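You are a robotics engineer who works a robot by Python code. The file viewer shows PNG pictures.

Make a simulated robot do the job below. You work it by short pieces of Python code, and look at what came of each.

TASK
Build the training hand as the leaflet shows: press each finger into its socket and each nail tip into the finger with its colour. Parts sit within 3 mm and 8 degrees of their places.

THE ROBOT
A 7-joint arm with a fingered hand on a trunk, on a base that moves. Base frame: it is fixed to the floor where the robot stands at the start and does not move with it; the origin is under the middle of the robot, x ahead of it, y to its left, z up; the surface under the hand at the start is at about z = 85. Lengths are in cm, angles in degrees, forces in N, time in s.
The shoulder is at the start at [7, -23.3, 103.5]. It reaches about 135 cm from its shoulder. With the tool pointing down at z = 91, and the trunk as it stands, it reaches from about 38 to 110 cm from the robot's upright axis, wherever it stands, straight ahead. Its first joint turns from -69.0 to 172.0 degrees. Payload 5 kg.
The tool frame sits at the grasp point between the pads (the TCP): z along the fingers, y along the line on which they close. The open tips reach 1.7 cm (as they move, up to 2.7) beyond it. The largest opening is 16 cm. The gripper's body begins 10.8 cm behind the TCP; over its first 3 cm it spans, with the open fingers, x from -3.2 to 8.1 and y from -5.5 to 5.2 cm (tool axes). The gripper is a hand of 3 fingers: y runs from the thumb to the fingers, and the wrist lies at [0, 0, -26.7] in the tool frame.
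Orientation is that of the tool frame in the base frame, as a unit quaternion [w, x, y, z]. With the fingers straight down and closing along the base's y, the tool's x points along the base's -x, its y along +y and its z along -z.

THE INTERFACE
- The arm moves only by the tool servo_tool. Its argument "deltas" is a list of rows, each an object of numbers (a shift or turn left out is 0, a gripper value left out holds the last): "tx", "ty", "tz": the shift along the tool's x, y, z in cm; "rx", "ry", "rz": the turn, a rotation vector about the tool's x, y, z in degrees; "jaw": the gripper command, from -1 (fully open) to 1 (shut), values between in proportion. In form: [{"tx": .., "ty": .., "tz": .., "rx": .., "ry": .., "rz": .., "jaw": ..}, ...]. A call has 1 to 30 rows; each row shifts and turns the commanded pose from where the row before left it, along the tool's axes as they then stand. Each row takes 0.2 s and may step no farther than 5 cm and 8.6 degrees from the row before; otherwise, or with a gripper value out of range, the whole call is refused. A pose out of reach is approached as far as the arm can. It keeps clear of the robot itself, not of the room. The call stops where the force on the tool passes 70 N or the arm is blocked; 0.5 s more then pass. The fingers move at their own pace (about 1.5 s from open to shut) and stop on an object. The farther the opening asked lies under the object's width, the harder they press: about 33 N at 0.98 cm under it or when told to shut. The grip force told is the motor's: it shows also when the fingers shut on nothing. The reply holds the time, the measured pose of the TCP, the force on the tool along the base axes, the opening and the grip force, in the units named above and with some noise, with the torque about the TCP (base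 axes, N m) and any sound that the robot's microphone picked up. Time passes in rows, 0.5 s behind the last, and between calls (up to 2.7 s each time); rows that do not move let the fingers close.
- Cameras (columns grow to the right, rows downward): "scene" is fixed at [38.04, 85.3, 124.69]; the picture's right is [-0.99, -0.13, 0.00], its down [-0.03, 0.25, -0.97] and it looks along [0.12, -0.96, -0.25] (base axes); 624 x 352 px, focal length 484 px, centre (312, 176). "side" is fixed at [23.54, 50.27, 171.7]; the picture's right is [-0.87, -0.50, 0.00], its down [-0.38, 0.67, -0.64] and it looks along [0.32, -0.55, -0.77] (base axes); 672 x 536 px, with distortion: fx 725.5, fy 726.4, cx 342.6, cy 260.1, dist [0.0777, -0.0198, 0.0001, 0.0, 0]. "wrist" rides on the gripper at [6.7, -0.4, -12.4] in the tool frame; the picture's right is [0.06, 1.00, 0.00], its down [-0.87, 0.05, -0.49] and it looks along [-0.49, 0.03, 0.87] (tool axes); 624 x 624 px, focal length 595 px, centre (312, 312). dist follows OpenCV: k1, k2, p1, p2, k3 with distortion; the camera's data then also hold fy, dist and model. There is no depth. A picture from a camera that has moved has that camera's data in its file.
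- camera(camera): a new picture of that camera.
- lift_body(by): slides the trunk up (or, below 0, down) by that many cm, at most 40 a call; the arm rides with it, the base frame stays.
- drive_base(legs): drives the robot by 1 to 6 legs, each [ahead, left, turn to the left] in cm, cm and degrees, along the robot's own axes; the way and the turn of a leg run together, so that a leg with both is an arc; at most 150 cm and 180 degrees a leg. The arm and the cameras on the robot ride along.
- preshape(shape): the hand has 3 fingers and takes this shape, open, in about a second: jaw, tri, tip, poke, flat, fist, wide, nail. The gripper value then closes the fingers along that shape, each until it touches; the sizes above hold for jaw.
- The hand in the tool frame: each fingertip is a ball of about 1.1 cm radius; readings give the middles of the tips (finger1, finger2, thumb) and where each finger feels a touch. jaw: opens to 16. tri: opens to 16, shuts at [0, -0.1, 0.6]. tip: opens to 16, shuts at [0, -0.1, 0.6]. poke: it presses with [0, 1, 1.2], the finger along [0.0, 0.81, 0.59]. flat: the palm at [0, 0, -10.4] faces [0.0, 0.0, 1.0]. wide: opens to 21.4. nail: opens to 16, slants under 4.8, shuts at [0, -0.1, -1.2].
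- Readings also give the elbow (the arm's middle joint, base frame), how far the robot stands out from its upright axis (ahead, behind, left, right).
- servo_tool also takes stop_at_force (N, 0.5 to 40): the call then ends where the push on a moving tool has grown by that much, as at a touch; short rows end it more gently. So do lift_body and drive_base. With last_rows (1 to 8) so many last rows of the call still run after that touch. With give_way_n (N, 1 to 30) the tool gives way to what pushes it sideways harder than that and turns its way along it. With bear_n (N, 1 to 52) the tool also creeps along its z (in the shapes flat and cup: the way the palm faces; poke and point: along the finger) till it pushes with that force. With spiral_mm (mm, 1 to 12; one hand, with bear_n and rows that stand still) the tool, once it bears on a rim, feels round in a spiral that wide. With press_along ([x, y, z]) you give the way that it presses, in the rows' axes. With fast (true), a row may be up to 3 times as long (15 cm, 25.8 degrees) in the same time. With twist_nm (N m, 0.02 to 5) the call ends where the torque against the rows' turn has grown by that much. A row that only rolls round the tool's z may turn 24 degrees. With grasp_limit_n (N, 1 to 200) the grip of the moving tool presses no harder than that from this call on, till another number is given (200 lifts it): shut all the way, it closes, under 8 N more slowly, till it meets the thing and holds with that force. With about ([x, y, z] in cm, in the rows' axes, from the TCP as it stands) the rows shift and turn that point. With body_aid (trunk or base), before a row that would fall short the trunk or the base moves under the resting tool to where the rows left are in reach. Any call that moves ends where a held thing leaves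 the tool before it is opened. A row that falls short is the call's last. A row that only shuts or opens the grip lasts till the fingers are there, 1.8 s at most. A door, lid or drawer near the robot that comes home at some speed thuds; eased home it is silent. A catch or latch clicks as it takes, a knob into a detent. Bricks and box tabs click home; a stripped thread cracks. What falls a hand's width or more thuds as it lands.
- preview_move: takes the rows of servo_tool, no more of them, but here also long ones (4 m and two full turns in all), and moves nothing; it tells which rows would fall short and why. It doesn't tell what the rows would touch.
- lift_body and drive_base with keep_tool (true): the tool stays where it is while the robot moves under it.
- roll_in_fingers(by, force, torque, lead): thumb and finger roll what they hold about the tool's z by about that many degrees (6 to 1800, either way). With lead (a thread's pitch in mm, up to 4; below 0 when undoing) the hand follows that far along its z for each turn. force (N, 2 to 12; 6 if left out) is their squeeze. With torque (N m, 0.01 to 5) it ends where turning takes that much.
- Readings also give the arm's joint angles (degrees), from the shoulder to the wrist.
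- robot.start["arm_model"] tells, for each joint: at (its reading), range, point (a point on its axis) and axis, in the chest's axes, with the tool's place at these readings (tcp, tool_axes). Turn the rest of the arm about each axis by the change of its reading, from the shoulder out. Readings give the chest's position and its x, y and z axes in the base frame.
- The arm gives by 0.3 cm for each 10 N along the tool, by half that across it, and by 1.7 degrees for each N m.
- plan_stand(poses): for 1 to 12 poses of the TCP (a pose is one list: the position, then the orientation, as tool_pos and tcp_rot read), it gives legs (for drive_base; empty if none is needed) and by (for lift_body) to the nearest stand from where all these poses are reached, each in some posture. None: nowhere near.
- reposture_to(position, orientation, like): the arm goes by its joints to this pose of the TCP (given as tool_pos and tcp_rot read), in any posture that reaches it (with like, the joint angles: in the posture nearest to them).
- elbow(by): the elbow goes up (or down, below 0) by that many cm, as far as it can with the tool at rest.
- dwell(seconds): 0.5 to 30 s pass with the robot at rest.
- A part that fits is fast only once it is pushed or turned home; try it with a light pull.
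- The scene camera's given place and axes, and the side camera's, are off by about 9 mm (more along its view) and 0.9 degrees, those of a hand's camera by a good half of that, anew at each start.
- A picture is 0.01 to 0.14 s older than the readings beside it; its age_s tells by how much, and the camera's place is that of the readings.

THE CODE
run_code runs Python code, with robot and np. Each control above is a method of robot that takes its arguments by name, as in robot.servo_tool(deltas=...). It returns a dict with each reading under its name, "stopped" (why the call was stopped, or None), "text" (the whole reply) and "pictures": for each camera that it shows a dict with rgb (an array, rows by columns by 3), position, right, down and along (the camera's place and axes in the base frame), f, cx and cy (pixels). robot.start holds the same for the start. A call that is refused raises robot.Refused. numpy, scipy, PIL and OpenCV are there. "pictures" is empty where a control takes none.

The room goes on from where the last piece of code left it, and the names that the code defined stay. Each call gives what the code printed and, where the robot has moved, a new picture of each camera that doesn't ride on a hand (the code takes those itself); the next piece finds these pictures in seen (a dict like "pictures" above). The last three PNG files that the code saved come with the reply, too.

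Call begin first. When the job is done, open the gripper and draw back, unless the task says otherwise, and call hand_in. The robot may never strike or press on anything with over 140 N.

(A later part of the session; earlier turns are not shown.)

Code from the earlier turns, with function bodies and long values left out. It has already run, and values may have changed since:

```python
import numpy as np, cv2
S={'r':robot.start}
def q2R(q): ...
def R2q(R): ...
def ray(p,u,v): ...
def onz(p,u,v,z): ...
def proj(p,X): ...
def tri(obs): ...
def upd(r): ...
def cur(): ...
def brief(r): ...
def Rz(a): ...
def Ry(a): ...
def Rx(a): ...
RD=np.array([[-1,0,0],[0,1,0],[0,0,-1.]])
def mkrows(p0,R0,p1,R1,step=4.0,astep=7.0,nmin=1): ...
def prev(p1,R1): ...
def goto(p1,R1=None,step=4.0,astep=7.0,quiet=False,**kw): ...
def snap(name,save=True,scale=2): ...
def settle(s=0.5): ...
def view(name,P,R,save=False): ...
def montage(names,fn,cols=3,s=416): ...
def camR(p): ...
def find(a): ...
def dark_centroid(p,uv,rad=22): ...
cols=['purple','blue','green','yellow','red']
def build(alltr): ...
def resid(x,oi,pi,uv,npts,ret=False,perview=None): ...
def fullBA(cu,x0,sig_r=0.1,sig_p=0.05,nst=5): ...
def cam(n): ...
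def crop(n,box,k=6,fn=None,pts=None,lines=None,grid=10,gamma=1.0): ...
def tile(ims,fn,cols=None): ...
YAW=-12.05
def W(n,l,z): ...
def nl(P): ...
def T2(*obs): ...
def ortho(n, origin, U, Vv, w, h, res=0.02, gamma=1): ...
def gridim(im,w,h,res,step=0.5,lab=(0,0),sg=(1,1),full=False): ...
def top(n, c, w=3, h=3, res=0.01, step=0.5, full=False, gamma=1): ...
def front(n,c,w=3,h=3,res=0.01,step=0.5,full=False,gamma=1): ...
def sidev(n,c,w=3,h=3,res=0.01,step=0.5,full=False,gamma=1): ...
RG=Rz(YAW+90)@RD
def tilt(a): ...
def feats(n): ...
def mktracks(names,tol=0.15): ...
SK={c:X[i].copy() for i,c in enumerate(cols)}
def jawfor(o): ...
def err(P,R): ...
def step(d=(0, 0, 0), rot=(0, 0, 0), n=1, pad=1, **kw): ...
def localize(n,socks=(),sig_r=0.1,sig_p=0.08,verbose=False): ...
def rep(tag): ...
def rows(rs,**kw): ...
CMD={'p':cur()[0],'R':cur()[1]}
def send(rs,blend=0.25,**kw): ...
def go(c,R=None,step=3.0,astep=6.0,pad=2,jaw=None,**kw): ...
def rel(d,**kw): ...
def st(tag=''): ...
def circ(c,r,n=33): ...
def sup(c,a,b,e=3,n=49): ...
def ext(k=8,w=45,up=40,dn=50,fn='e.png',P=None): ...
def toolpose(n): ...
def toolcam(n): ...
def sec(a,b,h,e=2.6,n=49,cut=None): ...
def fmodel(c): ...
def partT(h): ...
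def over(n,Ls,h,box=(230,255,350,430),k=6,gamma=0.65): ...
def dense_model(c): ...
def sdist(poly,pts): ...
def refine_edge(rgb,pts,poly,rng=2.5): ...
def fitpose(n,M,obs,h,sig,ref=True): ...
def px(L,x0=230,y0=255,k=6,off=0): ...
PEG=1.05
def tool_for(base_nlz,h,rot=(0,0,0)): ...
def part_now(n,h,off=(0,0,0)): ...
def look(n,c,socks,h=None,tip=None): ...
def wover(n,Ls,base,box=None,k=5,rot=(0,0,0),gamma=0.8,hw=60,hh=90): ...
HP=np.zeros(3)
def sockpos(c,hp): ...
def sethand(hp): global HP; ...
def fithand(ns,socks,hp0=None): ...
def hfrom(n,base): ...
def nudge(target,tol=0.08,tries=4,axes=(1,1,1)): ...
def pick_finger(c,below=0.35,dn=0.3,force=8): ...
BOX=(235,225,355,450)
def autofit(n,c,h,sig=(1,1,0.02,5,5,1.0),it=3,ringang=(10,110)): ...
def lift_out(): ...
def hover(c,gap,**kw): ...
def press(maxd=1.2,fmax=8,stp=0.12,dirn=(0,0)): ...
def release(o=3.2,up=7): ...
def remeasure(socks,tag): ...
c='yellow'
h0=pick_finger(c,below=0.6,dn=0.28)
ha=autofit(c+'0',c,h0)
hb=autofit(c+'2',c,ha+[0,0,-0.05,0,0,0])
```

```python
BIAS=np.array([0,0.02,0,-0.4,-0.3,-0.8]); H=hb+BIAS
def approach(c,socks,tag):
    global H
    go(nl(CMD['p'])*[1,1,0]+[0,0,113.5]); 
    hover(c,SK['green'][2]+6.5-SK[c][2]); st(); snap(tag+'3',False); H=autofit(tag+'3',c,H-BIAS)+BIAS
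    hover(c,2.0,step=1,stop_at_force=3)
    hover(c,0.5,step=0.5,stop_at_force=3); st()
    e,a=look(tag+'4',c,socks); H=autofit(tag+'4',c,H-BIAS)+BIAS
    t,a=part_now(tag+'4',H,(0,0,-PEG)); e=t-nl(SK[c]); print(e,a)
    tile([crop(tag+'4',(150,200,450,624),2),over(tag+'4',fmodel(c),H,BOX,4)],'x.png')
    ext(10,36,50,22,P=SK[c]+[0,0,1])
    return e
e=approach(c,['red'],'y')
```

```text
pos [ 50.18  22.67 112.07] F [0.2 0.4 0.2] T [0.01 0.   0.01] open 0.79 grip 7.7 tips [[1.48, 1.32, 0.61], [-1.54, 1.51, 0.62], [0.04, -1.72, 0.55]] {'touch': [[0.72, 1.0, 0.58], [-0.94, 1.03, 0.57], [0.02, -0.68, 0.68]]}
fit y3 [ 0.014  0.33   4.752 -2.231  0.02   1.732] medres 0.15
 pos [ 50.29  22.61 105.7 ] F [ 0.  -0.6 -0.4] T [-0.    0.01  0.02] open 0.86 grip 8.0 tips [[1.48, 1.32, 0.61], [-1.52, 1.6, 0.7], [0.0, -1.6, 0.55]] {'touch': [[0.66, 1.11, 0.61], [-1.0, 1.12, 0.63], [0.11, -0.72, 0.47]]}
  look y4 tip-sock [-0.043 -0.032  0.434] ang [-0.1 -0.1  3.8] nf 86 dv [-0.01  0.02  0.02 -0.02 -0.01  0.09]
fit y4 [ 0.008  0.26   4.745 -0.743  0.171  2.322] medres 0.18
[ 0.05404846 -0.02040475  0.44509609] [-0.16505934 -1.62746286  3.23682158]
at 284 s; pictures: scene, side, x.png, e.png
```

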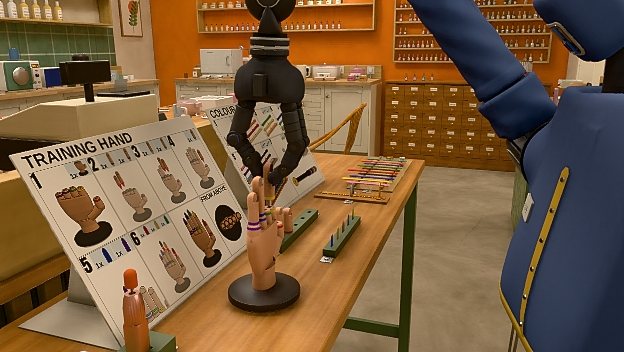

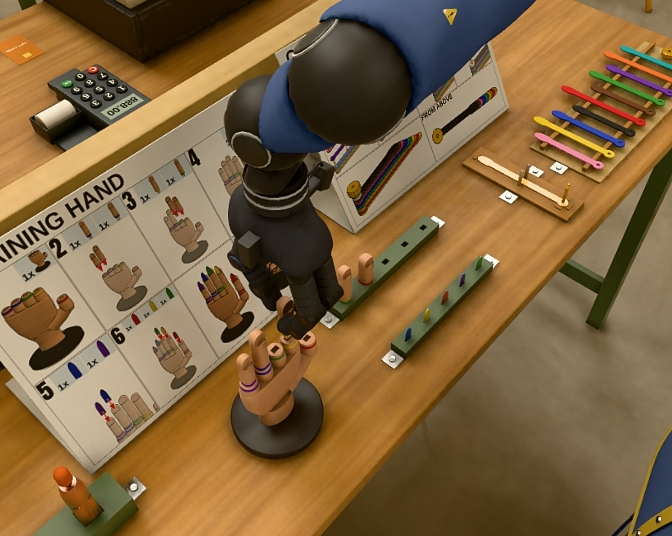

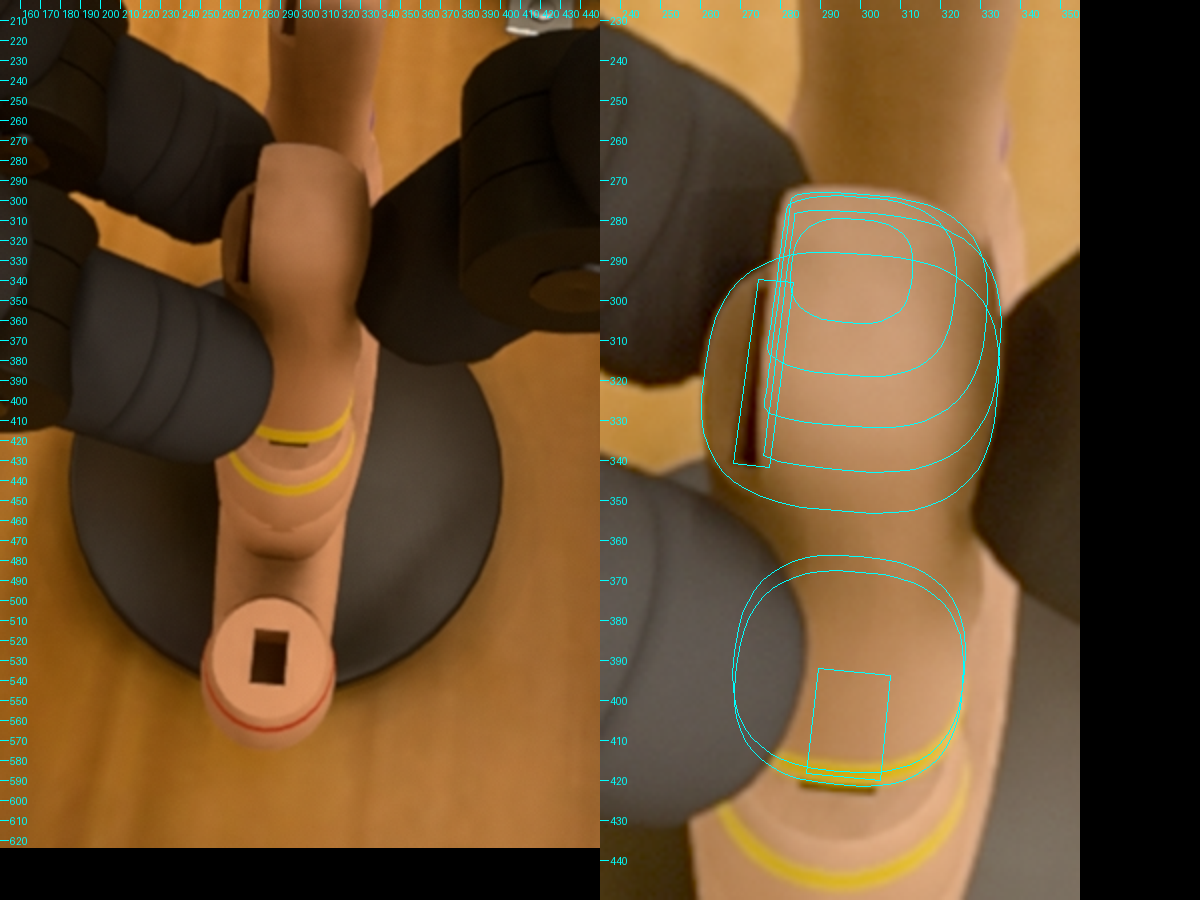

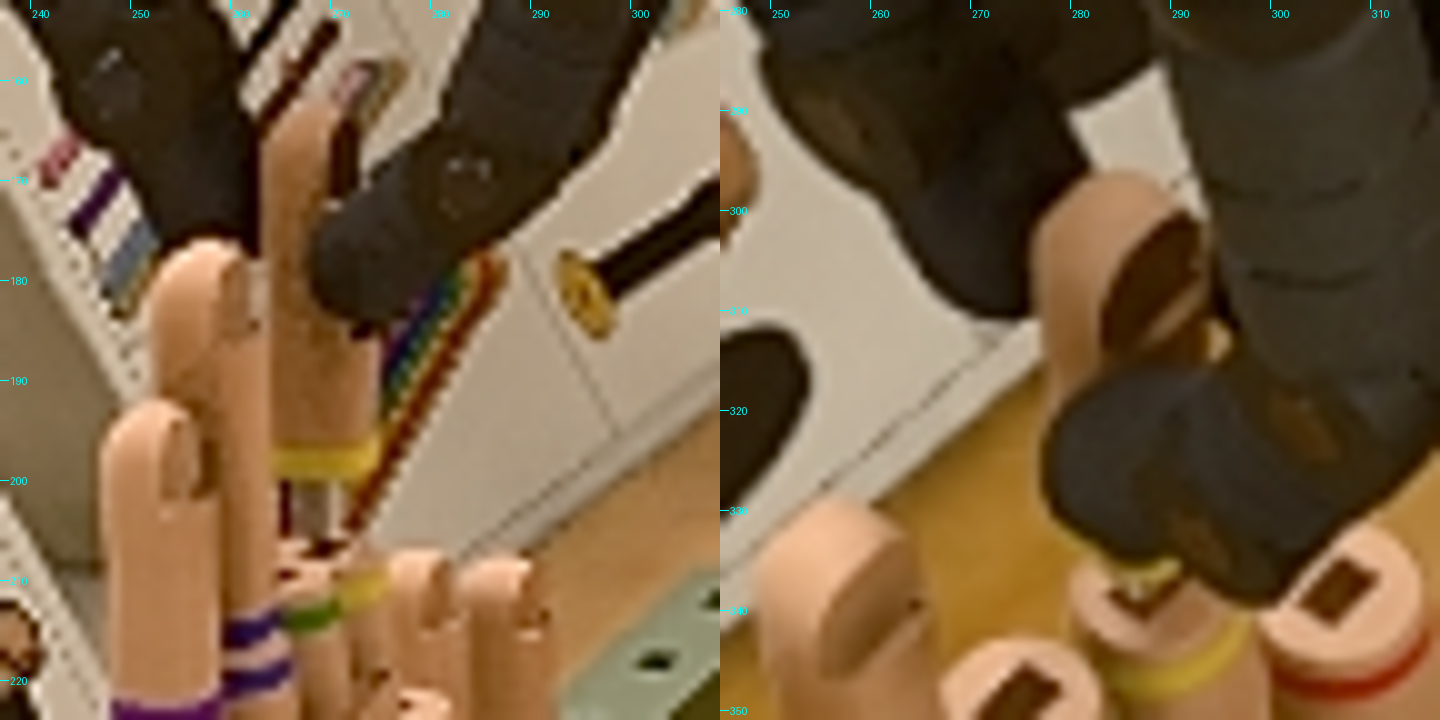

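```python
def insert(c,socks,tag,e):
    r=rel((-e[0]*0.7,-e[1]*0.7,0))
    r=rel((0,0,-e[2]-0.55),step=0.1,stop_at_force=2.5); st()
    snap(tag+'5',False); localize(tag+'5',socks); H2=autofit(tag+'5',c,H-BIAS)+BIAS
    t,a=part_now(tag+'5',H2,(0,0,-PEG)); e=t-nl(SK[c]); print(np.round(e,3),np.round(a,1))
    tile([over(tag+'4',fmodel(c),H,BOX,4),over(tag+'5',fmodel(c),H2,BOX,4)],'x.png')
    f=S['r'].get('mean force',S['r']['ft_force'])
    return (not r['stopped']) and np.linalg.norm(f)<1.5 and np.abs(e[:2]).max()<0.15
ok=insert(c,['red'],'y',e); print(ok)
if ok: print(press())
```

```text
pos [ 50.31  22.71 104.68] F [-0.   0.2 -0. ] T [-0.01  0.01  0.01] open 0.86 grip 8.2 tips [[1.48, 1.32, 0.61], [-1.52, 1.6, 0.7], [0.0, -1.6, 0.55]] {'touch': [[0.71, 1.08, 0.57], [-0.82, 1.12, 0.62], [-0.06, -0.65, 0.48]]}
fit y5 [ 0.053  0.35   4.743 -1.749  0.867  2.201] medres 0.12
[-0.019  0.016 -0.566] [-0.9 -0.6  3.3]
True
 pos [ 50.27  22.74 104.6 ] F [-0.  -0.  -0.1] T [ 0.04 -0.02 -0.02] open 0.86 grip 7.7 tips [[1.48, 1.32, 0.61], [-1.52, 1.6, 0.7], [0.0, -1.6, 0.55]] {'touch': [[0.73, 1.17, 0.64], [-0.87, 1.13, 0.55], [-0.01, -0.7, 0.49]]}
 pos [ 50.31  22.65 104.44] F [ 0.  -0.3 -0.4] T [ 0.   -0.01  0.  ] open 0.87 grip 9.1 tips [[1.48, 1.32, 0.61], [-1.55, 1.5, 0.79], [0.0, -1.6, 0.55]] {'touch': [[0.72, 1.12, 0.62], [-0.92, 0.99, 0.64], [-0.02, -0.67, 0.45]]}
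 pos [ 50.28  22.75 104.32] F [-0.  -0.1 -0.3] T [ 0.    0.   -0.02] open 0.85 grip 8.2 tips [[1.48, 1.32, 0.61], [-1.55, 1.5, 0.79], [0.0, -1.6, 0.55]] {'touch': [[0.69, 1.06, 0.65], [-0.96, 0.99, 0.55], [-0.13, -0.69, 0.55]]}
 pos [ 50.28  22.82 104.19] F [0.1 0.  0. ] T [-0.02  0.01  0.05] open 0.85 grip 8.0 tips [[1.48, 1.32, 0.61], [-1.55, 1.5, 0.79], [0.0, -1.6, 0.55]] {'touch': [[0.7, 1.17, 0.59], [-0.87, 1.06, 0.59], [0.04, -0.7, 0.54]]}
 pos [ 50.31  22.71 104.26] F [0.7 0.1 0.9] T [-0.02 -0.01  0.01] open 0.86 grip 8.0 tips [[1.48, 1.32, 0.61], [-1.55, 1.5, 0.79], [0.0, -1.6, 0.55]] {'touch': [[0.73, 1.13, 0.49], [-0.87, 1.01, 0.5], [-0.03, -0.67, 0.5]]}
 pos [ 50.33  22.69 104.22] F [0.4 0.  2.5] T [-0.02 -0.    0.01] open 0.9 grip 8.4 tips [[1.48, 1.32, 0.61], [-1.55, 1.5, 0.79], [0.0, -1.6, 0.55]] {'touch': [[0.64, 1.04, 0.48], [-0.84, 1.05, 0.53], [-0.06, -0.7, 0.52]]}
SOUND snap
 pos [ 50.27  22.68 104.12] F [ 1.7 -1.6  4.8] T [ 0.02 -0.08  0.01] open 0.94 grip 7.7 tips [[1.48, 1.32, 0.61], [-1.55, 1.5, 0.79], [0.02, -1.63, 0.38]] {'touch': [[0.67, 1.11, 0.42], [-0.9, 1.06, 0.36], [0.07, -0.67, 0.46]], 'heard': 'snap'}
True
at 294 s; pictures: scene, side, x.png
```

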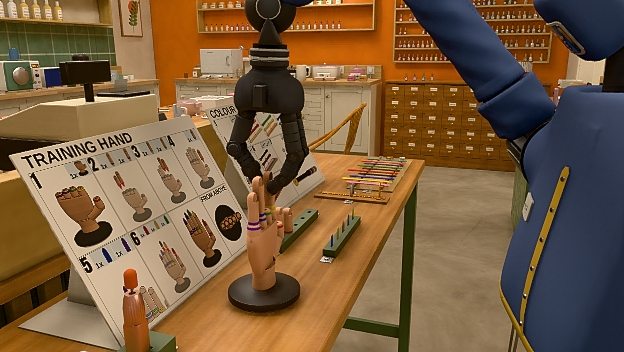

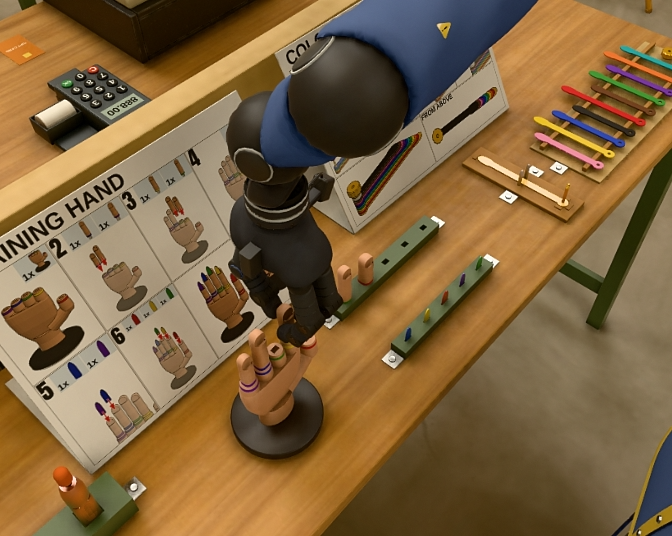

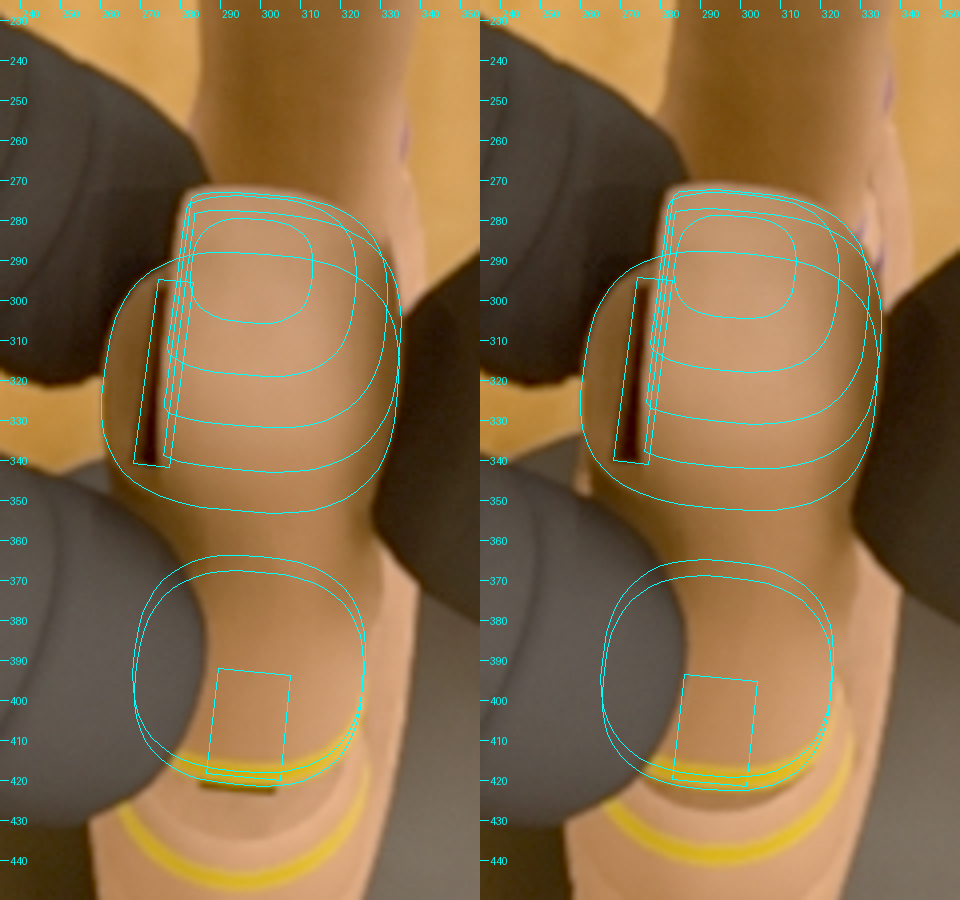

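```python
release()
def remeasure(socks,tag):
    go((50.8,20,111.5),RG,jaw=-0.6); snap(tag+'a',False)
    go((53,24,111.5),Rz(YAW+4)@Ry(8)@RD); snap(tag+'b',False)
    localize(tag+'a'); 
    fithand([tag+'b'],socks)
remeasure(['green','red'],'h5')
tile([wover(n,fmodel(c),nl(SK[c]),rot=(0,0,HP[2]),k=4) for n in ['h5a','h5b']]+[crop('h5b',(100,250,500,550),2,pts=[SK[k] for k in cols])],'x0.png')
go((50,12,112),RG)
c='green'; h0=pick_finger(c,below=0.25,dn=0.28)
lift_out(); snap(c+'2',False)
ha=autofit(c+'0',c,h0); hb=autofit(c+'2',c,ha+[0,0,-0.05,0,0,0])
tile([over(c+'0',fmodel(c),h0,BOX,4),over(c+'0',fmodel(c),ha,BOX,4),over(c+'2',fmodel(c),hb,BOX,4)],'x.png')
```

```text
pos [ 50.28  22.64 104.16] F [-0.1  0.   0.3] T [ 0.03  0.02 -0.04] open 3.24 grip 0.1 tips [[1.46, 2.66, 0.61], [-1.52, 2.63, 0.59], [0.0, -2.77, 0.46]] {}
hand [-0.287  0.191  3.931] 2 res [ 0.  0. -0. -0.]
 pos [55.51  7.19 92.94] F [-0.  -0.   0.2] T [ 0.01 -0.01  0.  ] open 3.55 grip 0.0 tips [[1.57, 2.8, 0.64], [-1.53, 2.83, 0.61], [0.01, -2.86, 0.59]] {}
h0 [0.2  0.26 6.02 0.18 0.17 0.28]
 pos [55.51  7.19 92.93] F [-0.3  0.1  0.2] T [-0.04 -0.01  0.02] open 0.92 grip 5.6 tips [[1.47, 1.52, 0.7], [-1.53, 1.48, 0.66], [0.03, -1.77, 0.49]] {'touch': [[0.77, 1.06, 0.72], [-0.83, 0.99, 0.6], [-0.03, -0.78, 0.39]]}
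 pos [55.48  7.09 94.81] F [-0.2 -0.1 -0.2] T [-0.02 -0.01  0.02] open 0.92 grip 5.8 tips [[1.47, 1.52, 0.7], [-1.53, 1.48, 0.66], [0.03, -1.77, 0.49]] {'touch': [[0.82, 0.97, 0.69], [-0.79, 0.91, 0.55], [0.06, -0.89, 0.52]]}
 pos [ 55.56   7.25 102.81] F [-0.1 -0.2  0.6] T [ 0.   -0.01  0.02] open 0.9 grip 6.3 tips [[1.44, 1.63, 0.69], [-1.47, 1.65, 0.69], [0.04, -1.77, 0.59]] {'touch': [[0.76, 1.12, 0.74], [-0.83, 1.03, 0.68], [0.0, -0.72, 0.5]]}
fit green0 [ 0.009  0.133  6.014  0.292 -1.429  0.853] medres 0.12
fit green2 [ 0.097  0.118  5.961  0.158 -0.203  0.58 ] medres 0.2
at 322 s; pictures: scene, side, x.png
```

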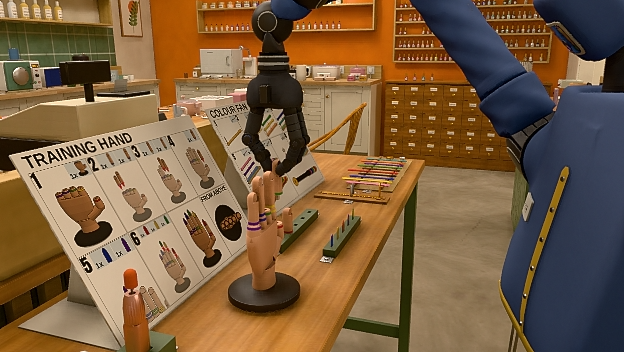

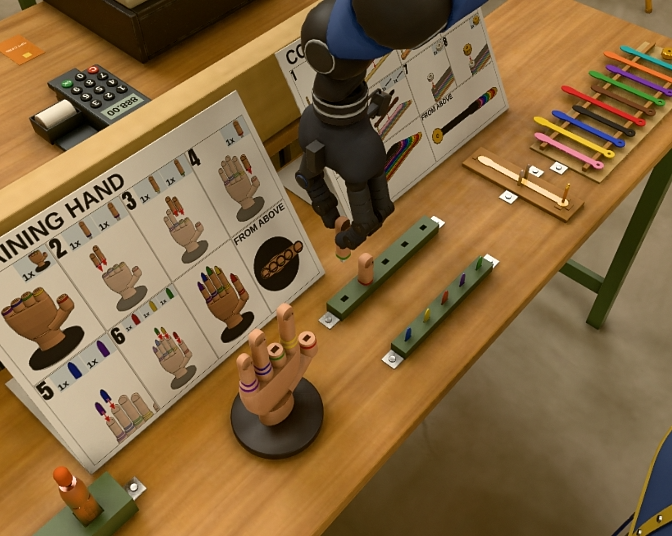

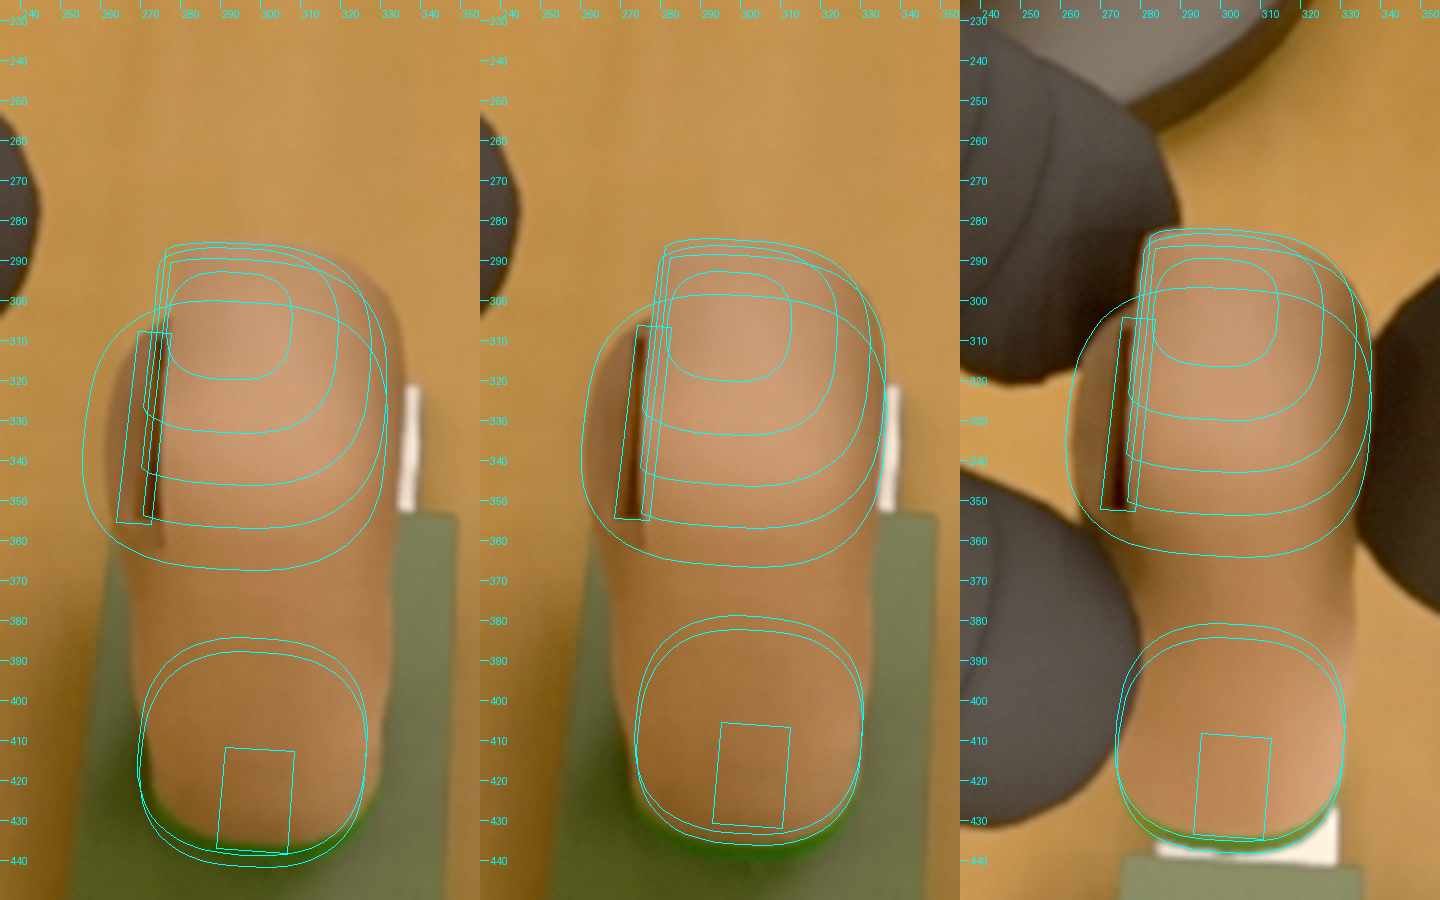

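```python
BIAS=np.array([0,0.0,0,-0.2,0,-0.6]); H=hb+BIAS
def approach(c,socks,tag,zc=114.5):
    global H
    go(nl(CMD['p'])*[1,1,0]+[0,0,zc]); 
    hover(c,SK['green'][2]+7.2-SK[c][2]); st(); snap(tag+'3',False); H=autofit(tag+'3',c,H-BIAS)+BIAS
    r=hover(c,2.0,step=0.7,stop_at_force=2.5)
    if not r['stopped']: hover(c,0.5,step=0.5,stop_at_force=2.5)
    st()
    e,a=look(tag+'4',c,socks); H=autofit(tag+'4',c,H-BIAS)+BIAS
    t,a=part_now(tag+'4',H,(0,0,-PEG)); e=t-nl(SK[c]); print(e,a)
    tile([crop(tag+'4',(150,200,450,624),2),over(tag+'4',fmodel(c),H,BOX,4),over(tag+'3',fmodel(c),H,BOX,4)],'x.png')
    ext(10,36,50,22,P=SK[c]+[0,0,1])
    return e
e=approach(c,['red'],'g')
```

```text
pos [ 50.23  25.1  113.87] F [-0.1  0.6 -0.1] T [-0.02  0.02  0.01] open 0.97 grip 8.2 tips [[1.49, 1.54, 0.59], [-1.49, 1.53, 0.59], [0.04, -1.77, 0.59]] {'touch': [[0.81, 1.06, 0.59], [-0.81, 1.0, 0.57], [0.01, -0.78, 0.54]]}
fit g3 [0.252 0.12  5.958 0.237 1.492 0.615] medres 0.21
 pos [ 50.    25.2  107.26] F [ 0.3 -0.6 -0.3] T [-0.02 -0.01 -0.01] open 0.97 grip 7.8 tips [[1.49, 1.54, 0.59], [-1.49, 1.53, 0.59], [0.04, -1.77, 0.59]] {'touch': [[0.79, 0.98, 0.64], [-0.8, 1.04, 0.6], [0.09, -0.77, 0.43]]}
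  look g4 tip-sock [-0.133  0.088  0.512] ang [-0.  -0.4  3.8] nf 79 dv [-0.    0.09  0.01  0.13  0.01  0.13]
fit g4 [ 0.05   0.062  5.957  0.727 -0.32   0.611] medres 0.21
[-0.08234967  0.32687294  0.51913872] [ 1.81246393 -0.81045367  3.81159867]
at 330 s; pictures: scene, side, x.png, e.png
```

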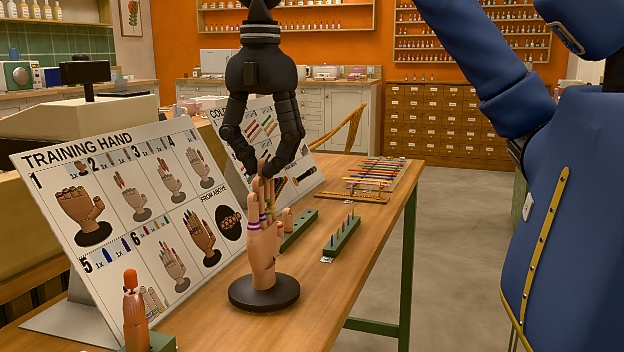

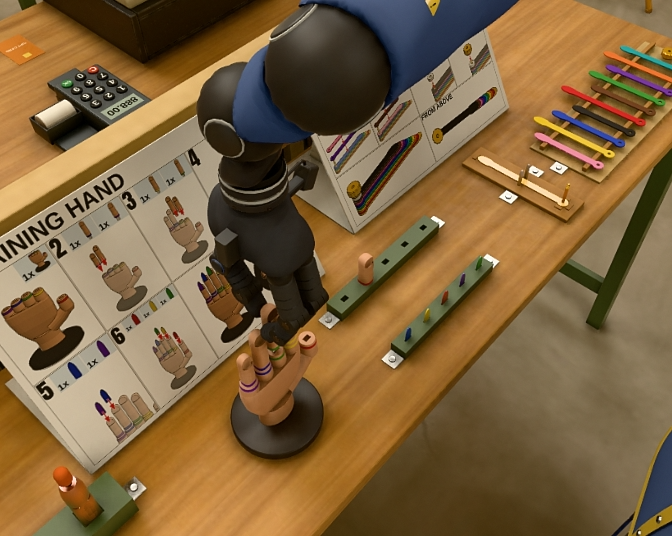

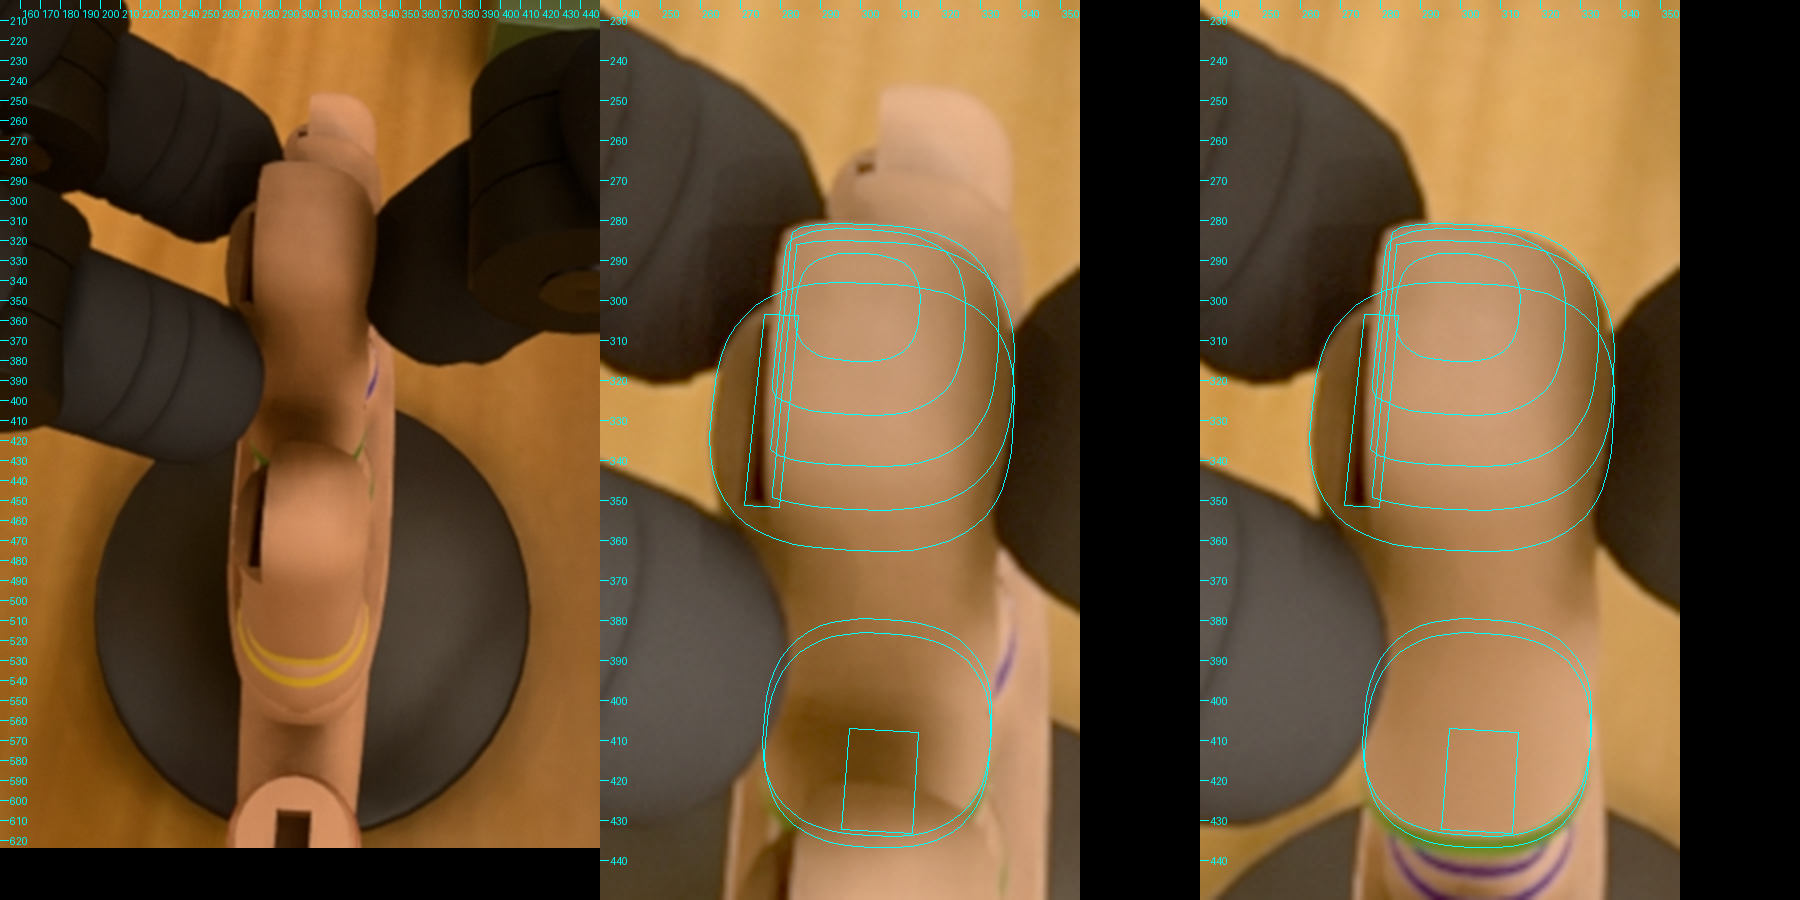

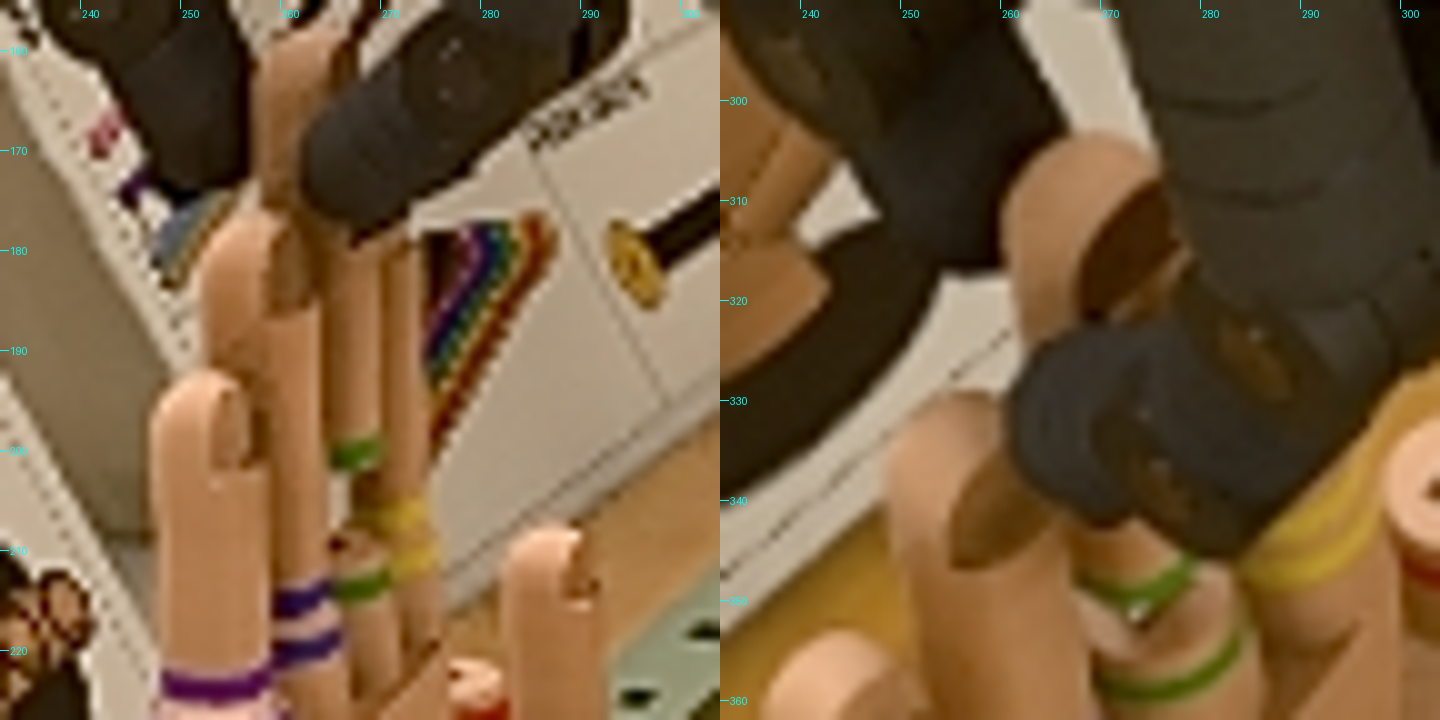

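View /workdir/runs/start0/x0.png

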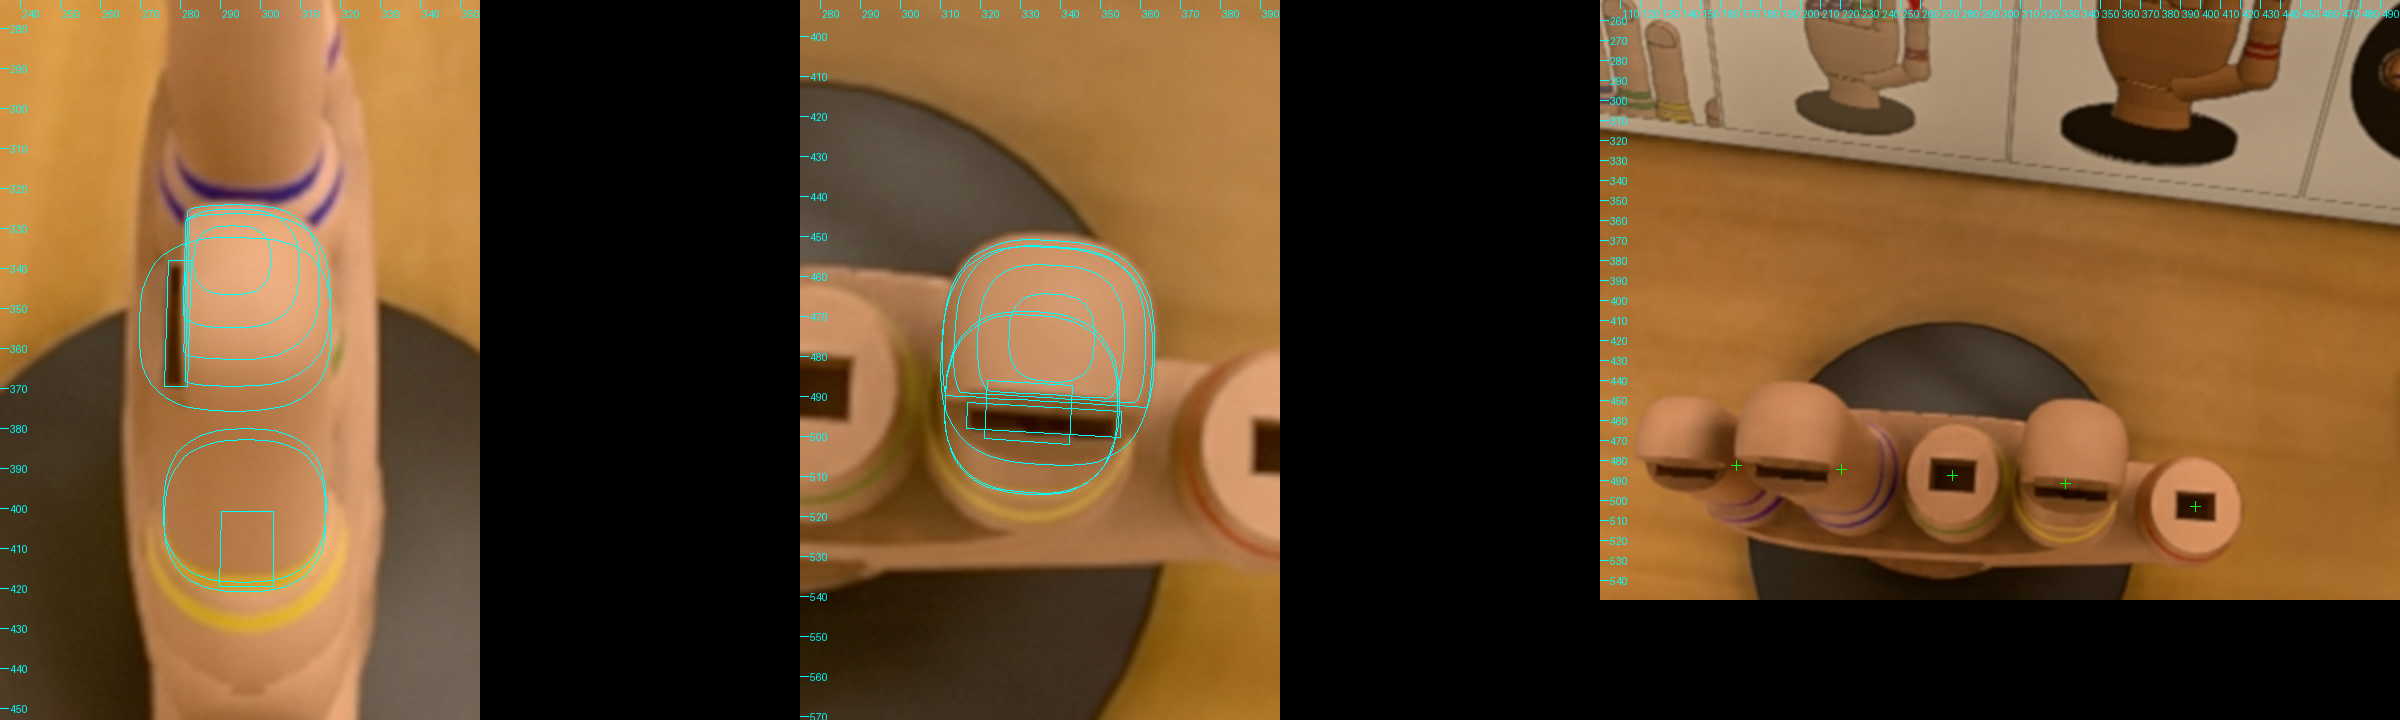

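```python
H=np.array([0.10,0.09,5.96,0.2,-0.1,0])
t,a=part_now('g4',H,(0,0,-PEG)); print(t-nl(SK[c]),a)
hover(c,0.45,step=0.2,stop_at_force=2.5); st()
e,a=look('g4',c,[])
tile([over('g4',fmodel(c),H,BOX,4),over('g3',fmodel(c),H,BOX,4),wover('g4',fmodel('yellow'),nl(SK['yellow']),rot=(0,0,HP[2]),k=4)],'x.png')
ext(16,22,26,18,P=SK[c]+[0,0,1])
```

```text
[-0.11224011  0.2710521   0.51473013] [ 1.5815522  -0.49067009  3.82590685]
 pos [ 50.03  25.07 107.2 ] F [ 0.3 -0.2 -0.6] T [ 0.05 -0.01  0.  ] open 0.97 grip 8.1 tips [[1.49, 1.54, 0.59], [-1.49, 1.53, 0.59], [0.04, -1.77, 0.59]] {'touch': [[0.81, 1.02, 0.58], [-0.79, 0.95, 0.58], [0.03, -0.77, 0.54]]}
  look g4 tip-sock [-0.073  0.029  0.43 ] ang [0.  0.  3.8] nf 78 dv [-0.04 -0.01 -0.05  0.03  0.01  0.08]
at 330 s; pictures: scene, side, x.png, e.png
```

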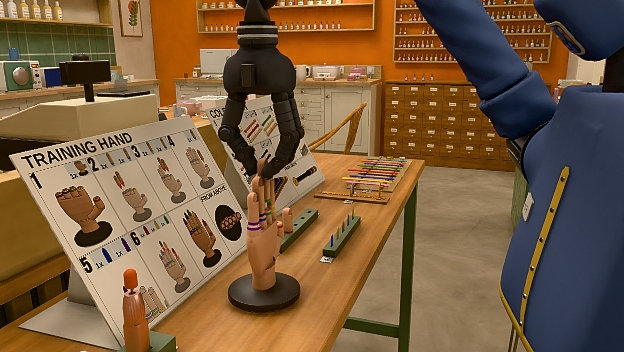

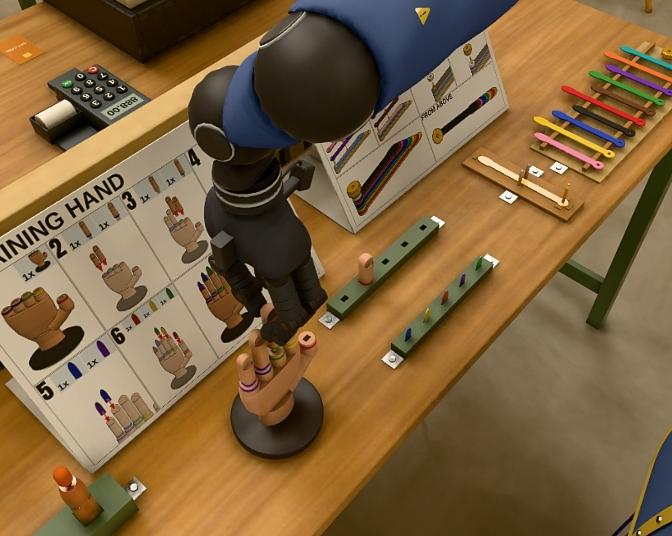

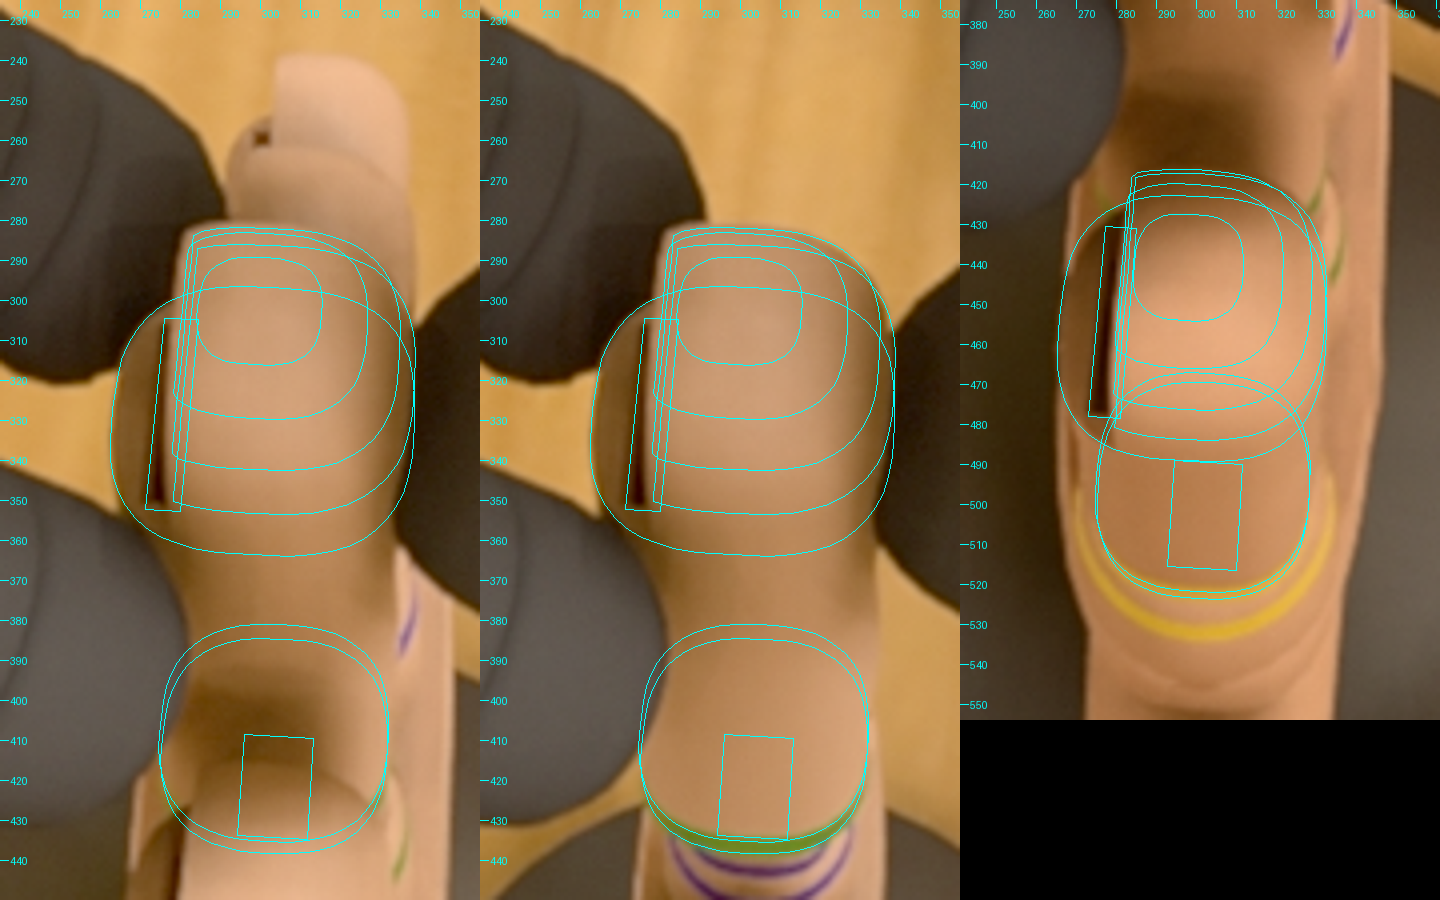

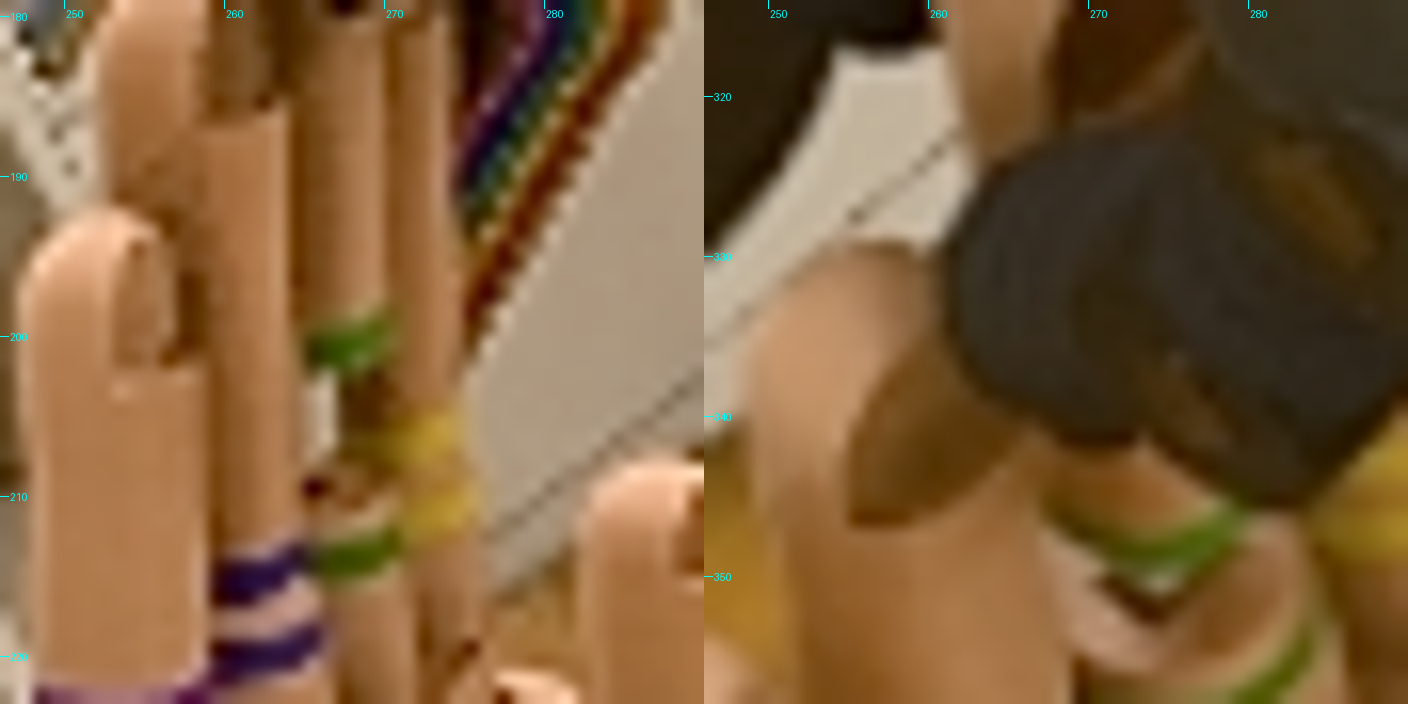

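```python
r=rel((0.06,-0.02,0))
r=rel((0,0,-0.98),step=0.1,stop_at_force=2.5); st()
e,a=look('g5',c,[])
tile([over('g4',fmodel(c),H,BOX,4),over('g5',fmodel(c),H,BOX,4)],'x.png')
ext(16,22,26,18,P=SK[c]+[0,0,1])
```

```text
pos [ 50.13  25.11 106.12] F [-0.2  0.1  0. ] T [-0.01  0.01 -0.01] open 0.95 grip 5.6 tips [[1.5, 1.58, 0.7], [-1.48, 1.44, 0.7], [0.04, -1.77, 0.59]] {'touch': [[0.77, 1.03, 0.67], [-0.84, 0.97, 0.67], [0.01, -0.81, 0.48]]}
  look g5 tip-sock [-0.029  0.022 -0.626] ang [-0.  -0.   3.8] nf 81 dv [ 0.02 -0.05 -0.02 -0.03  0.1  -0.04]
at 334 s; pictures: scene, side, x.png, e.png
```

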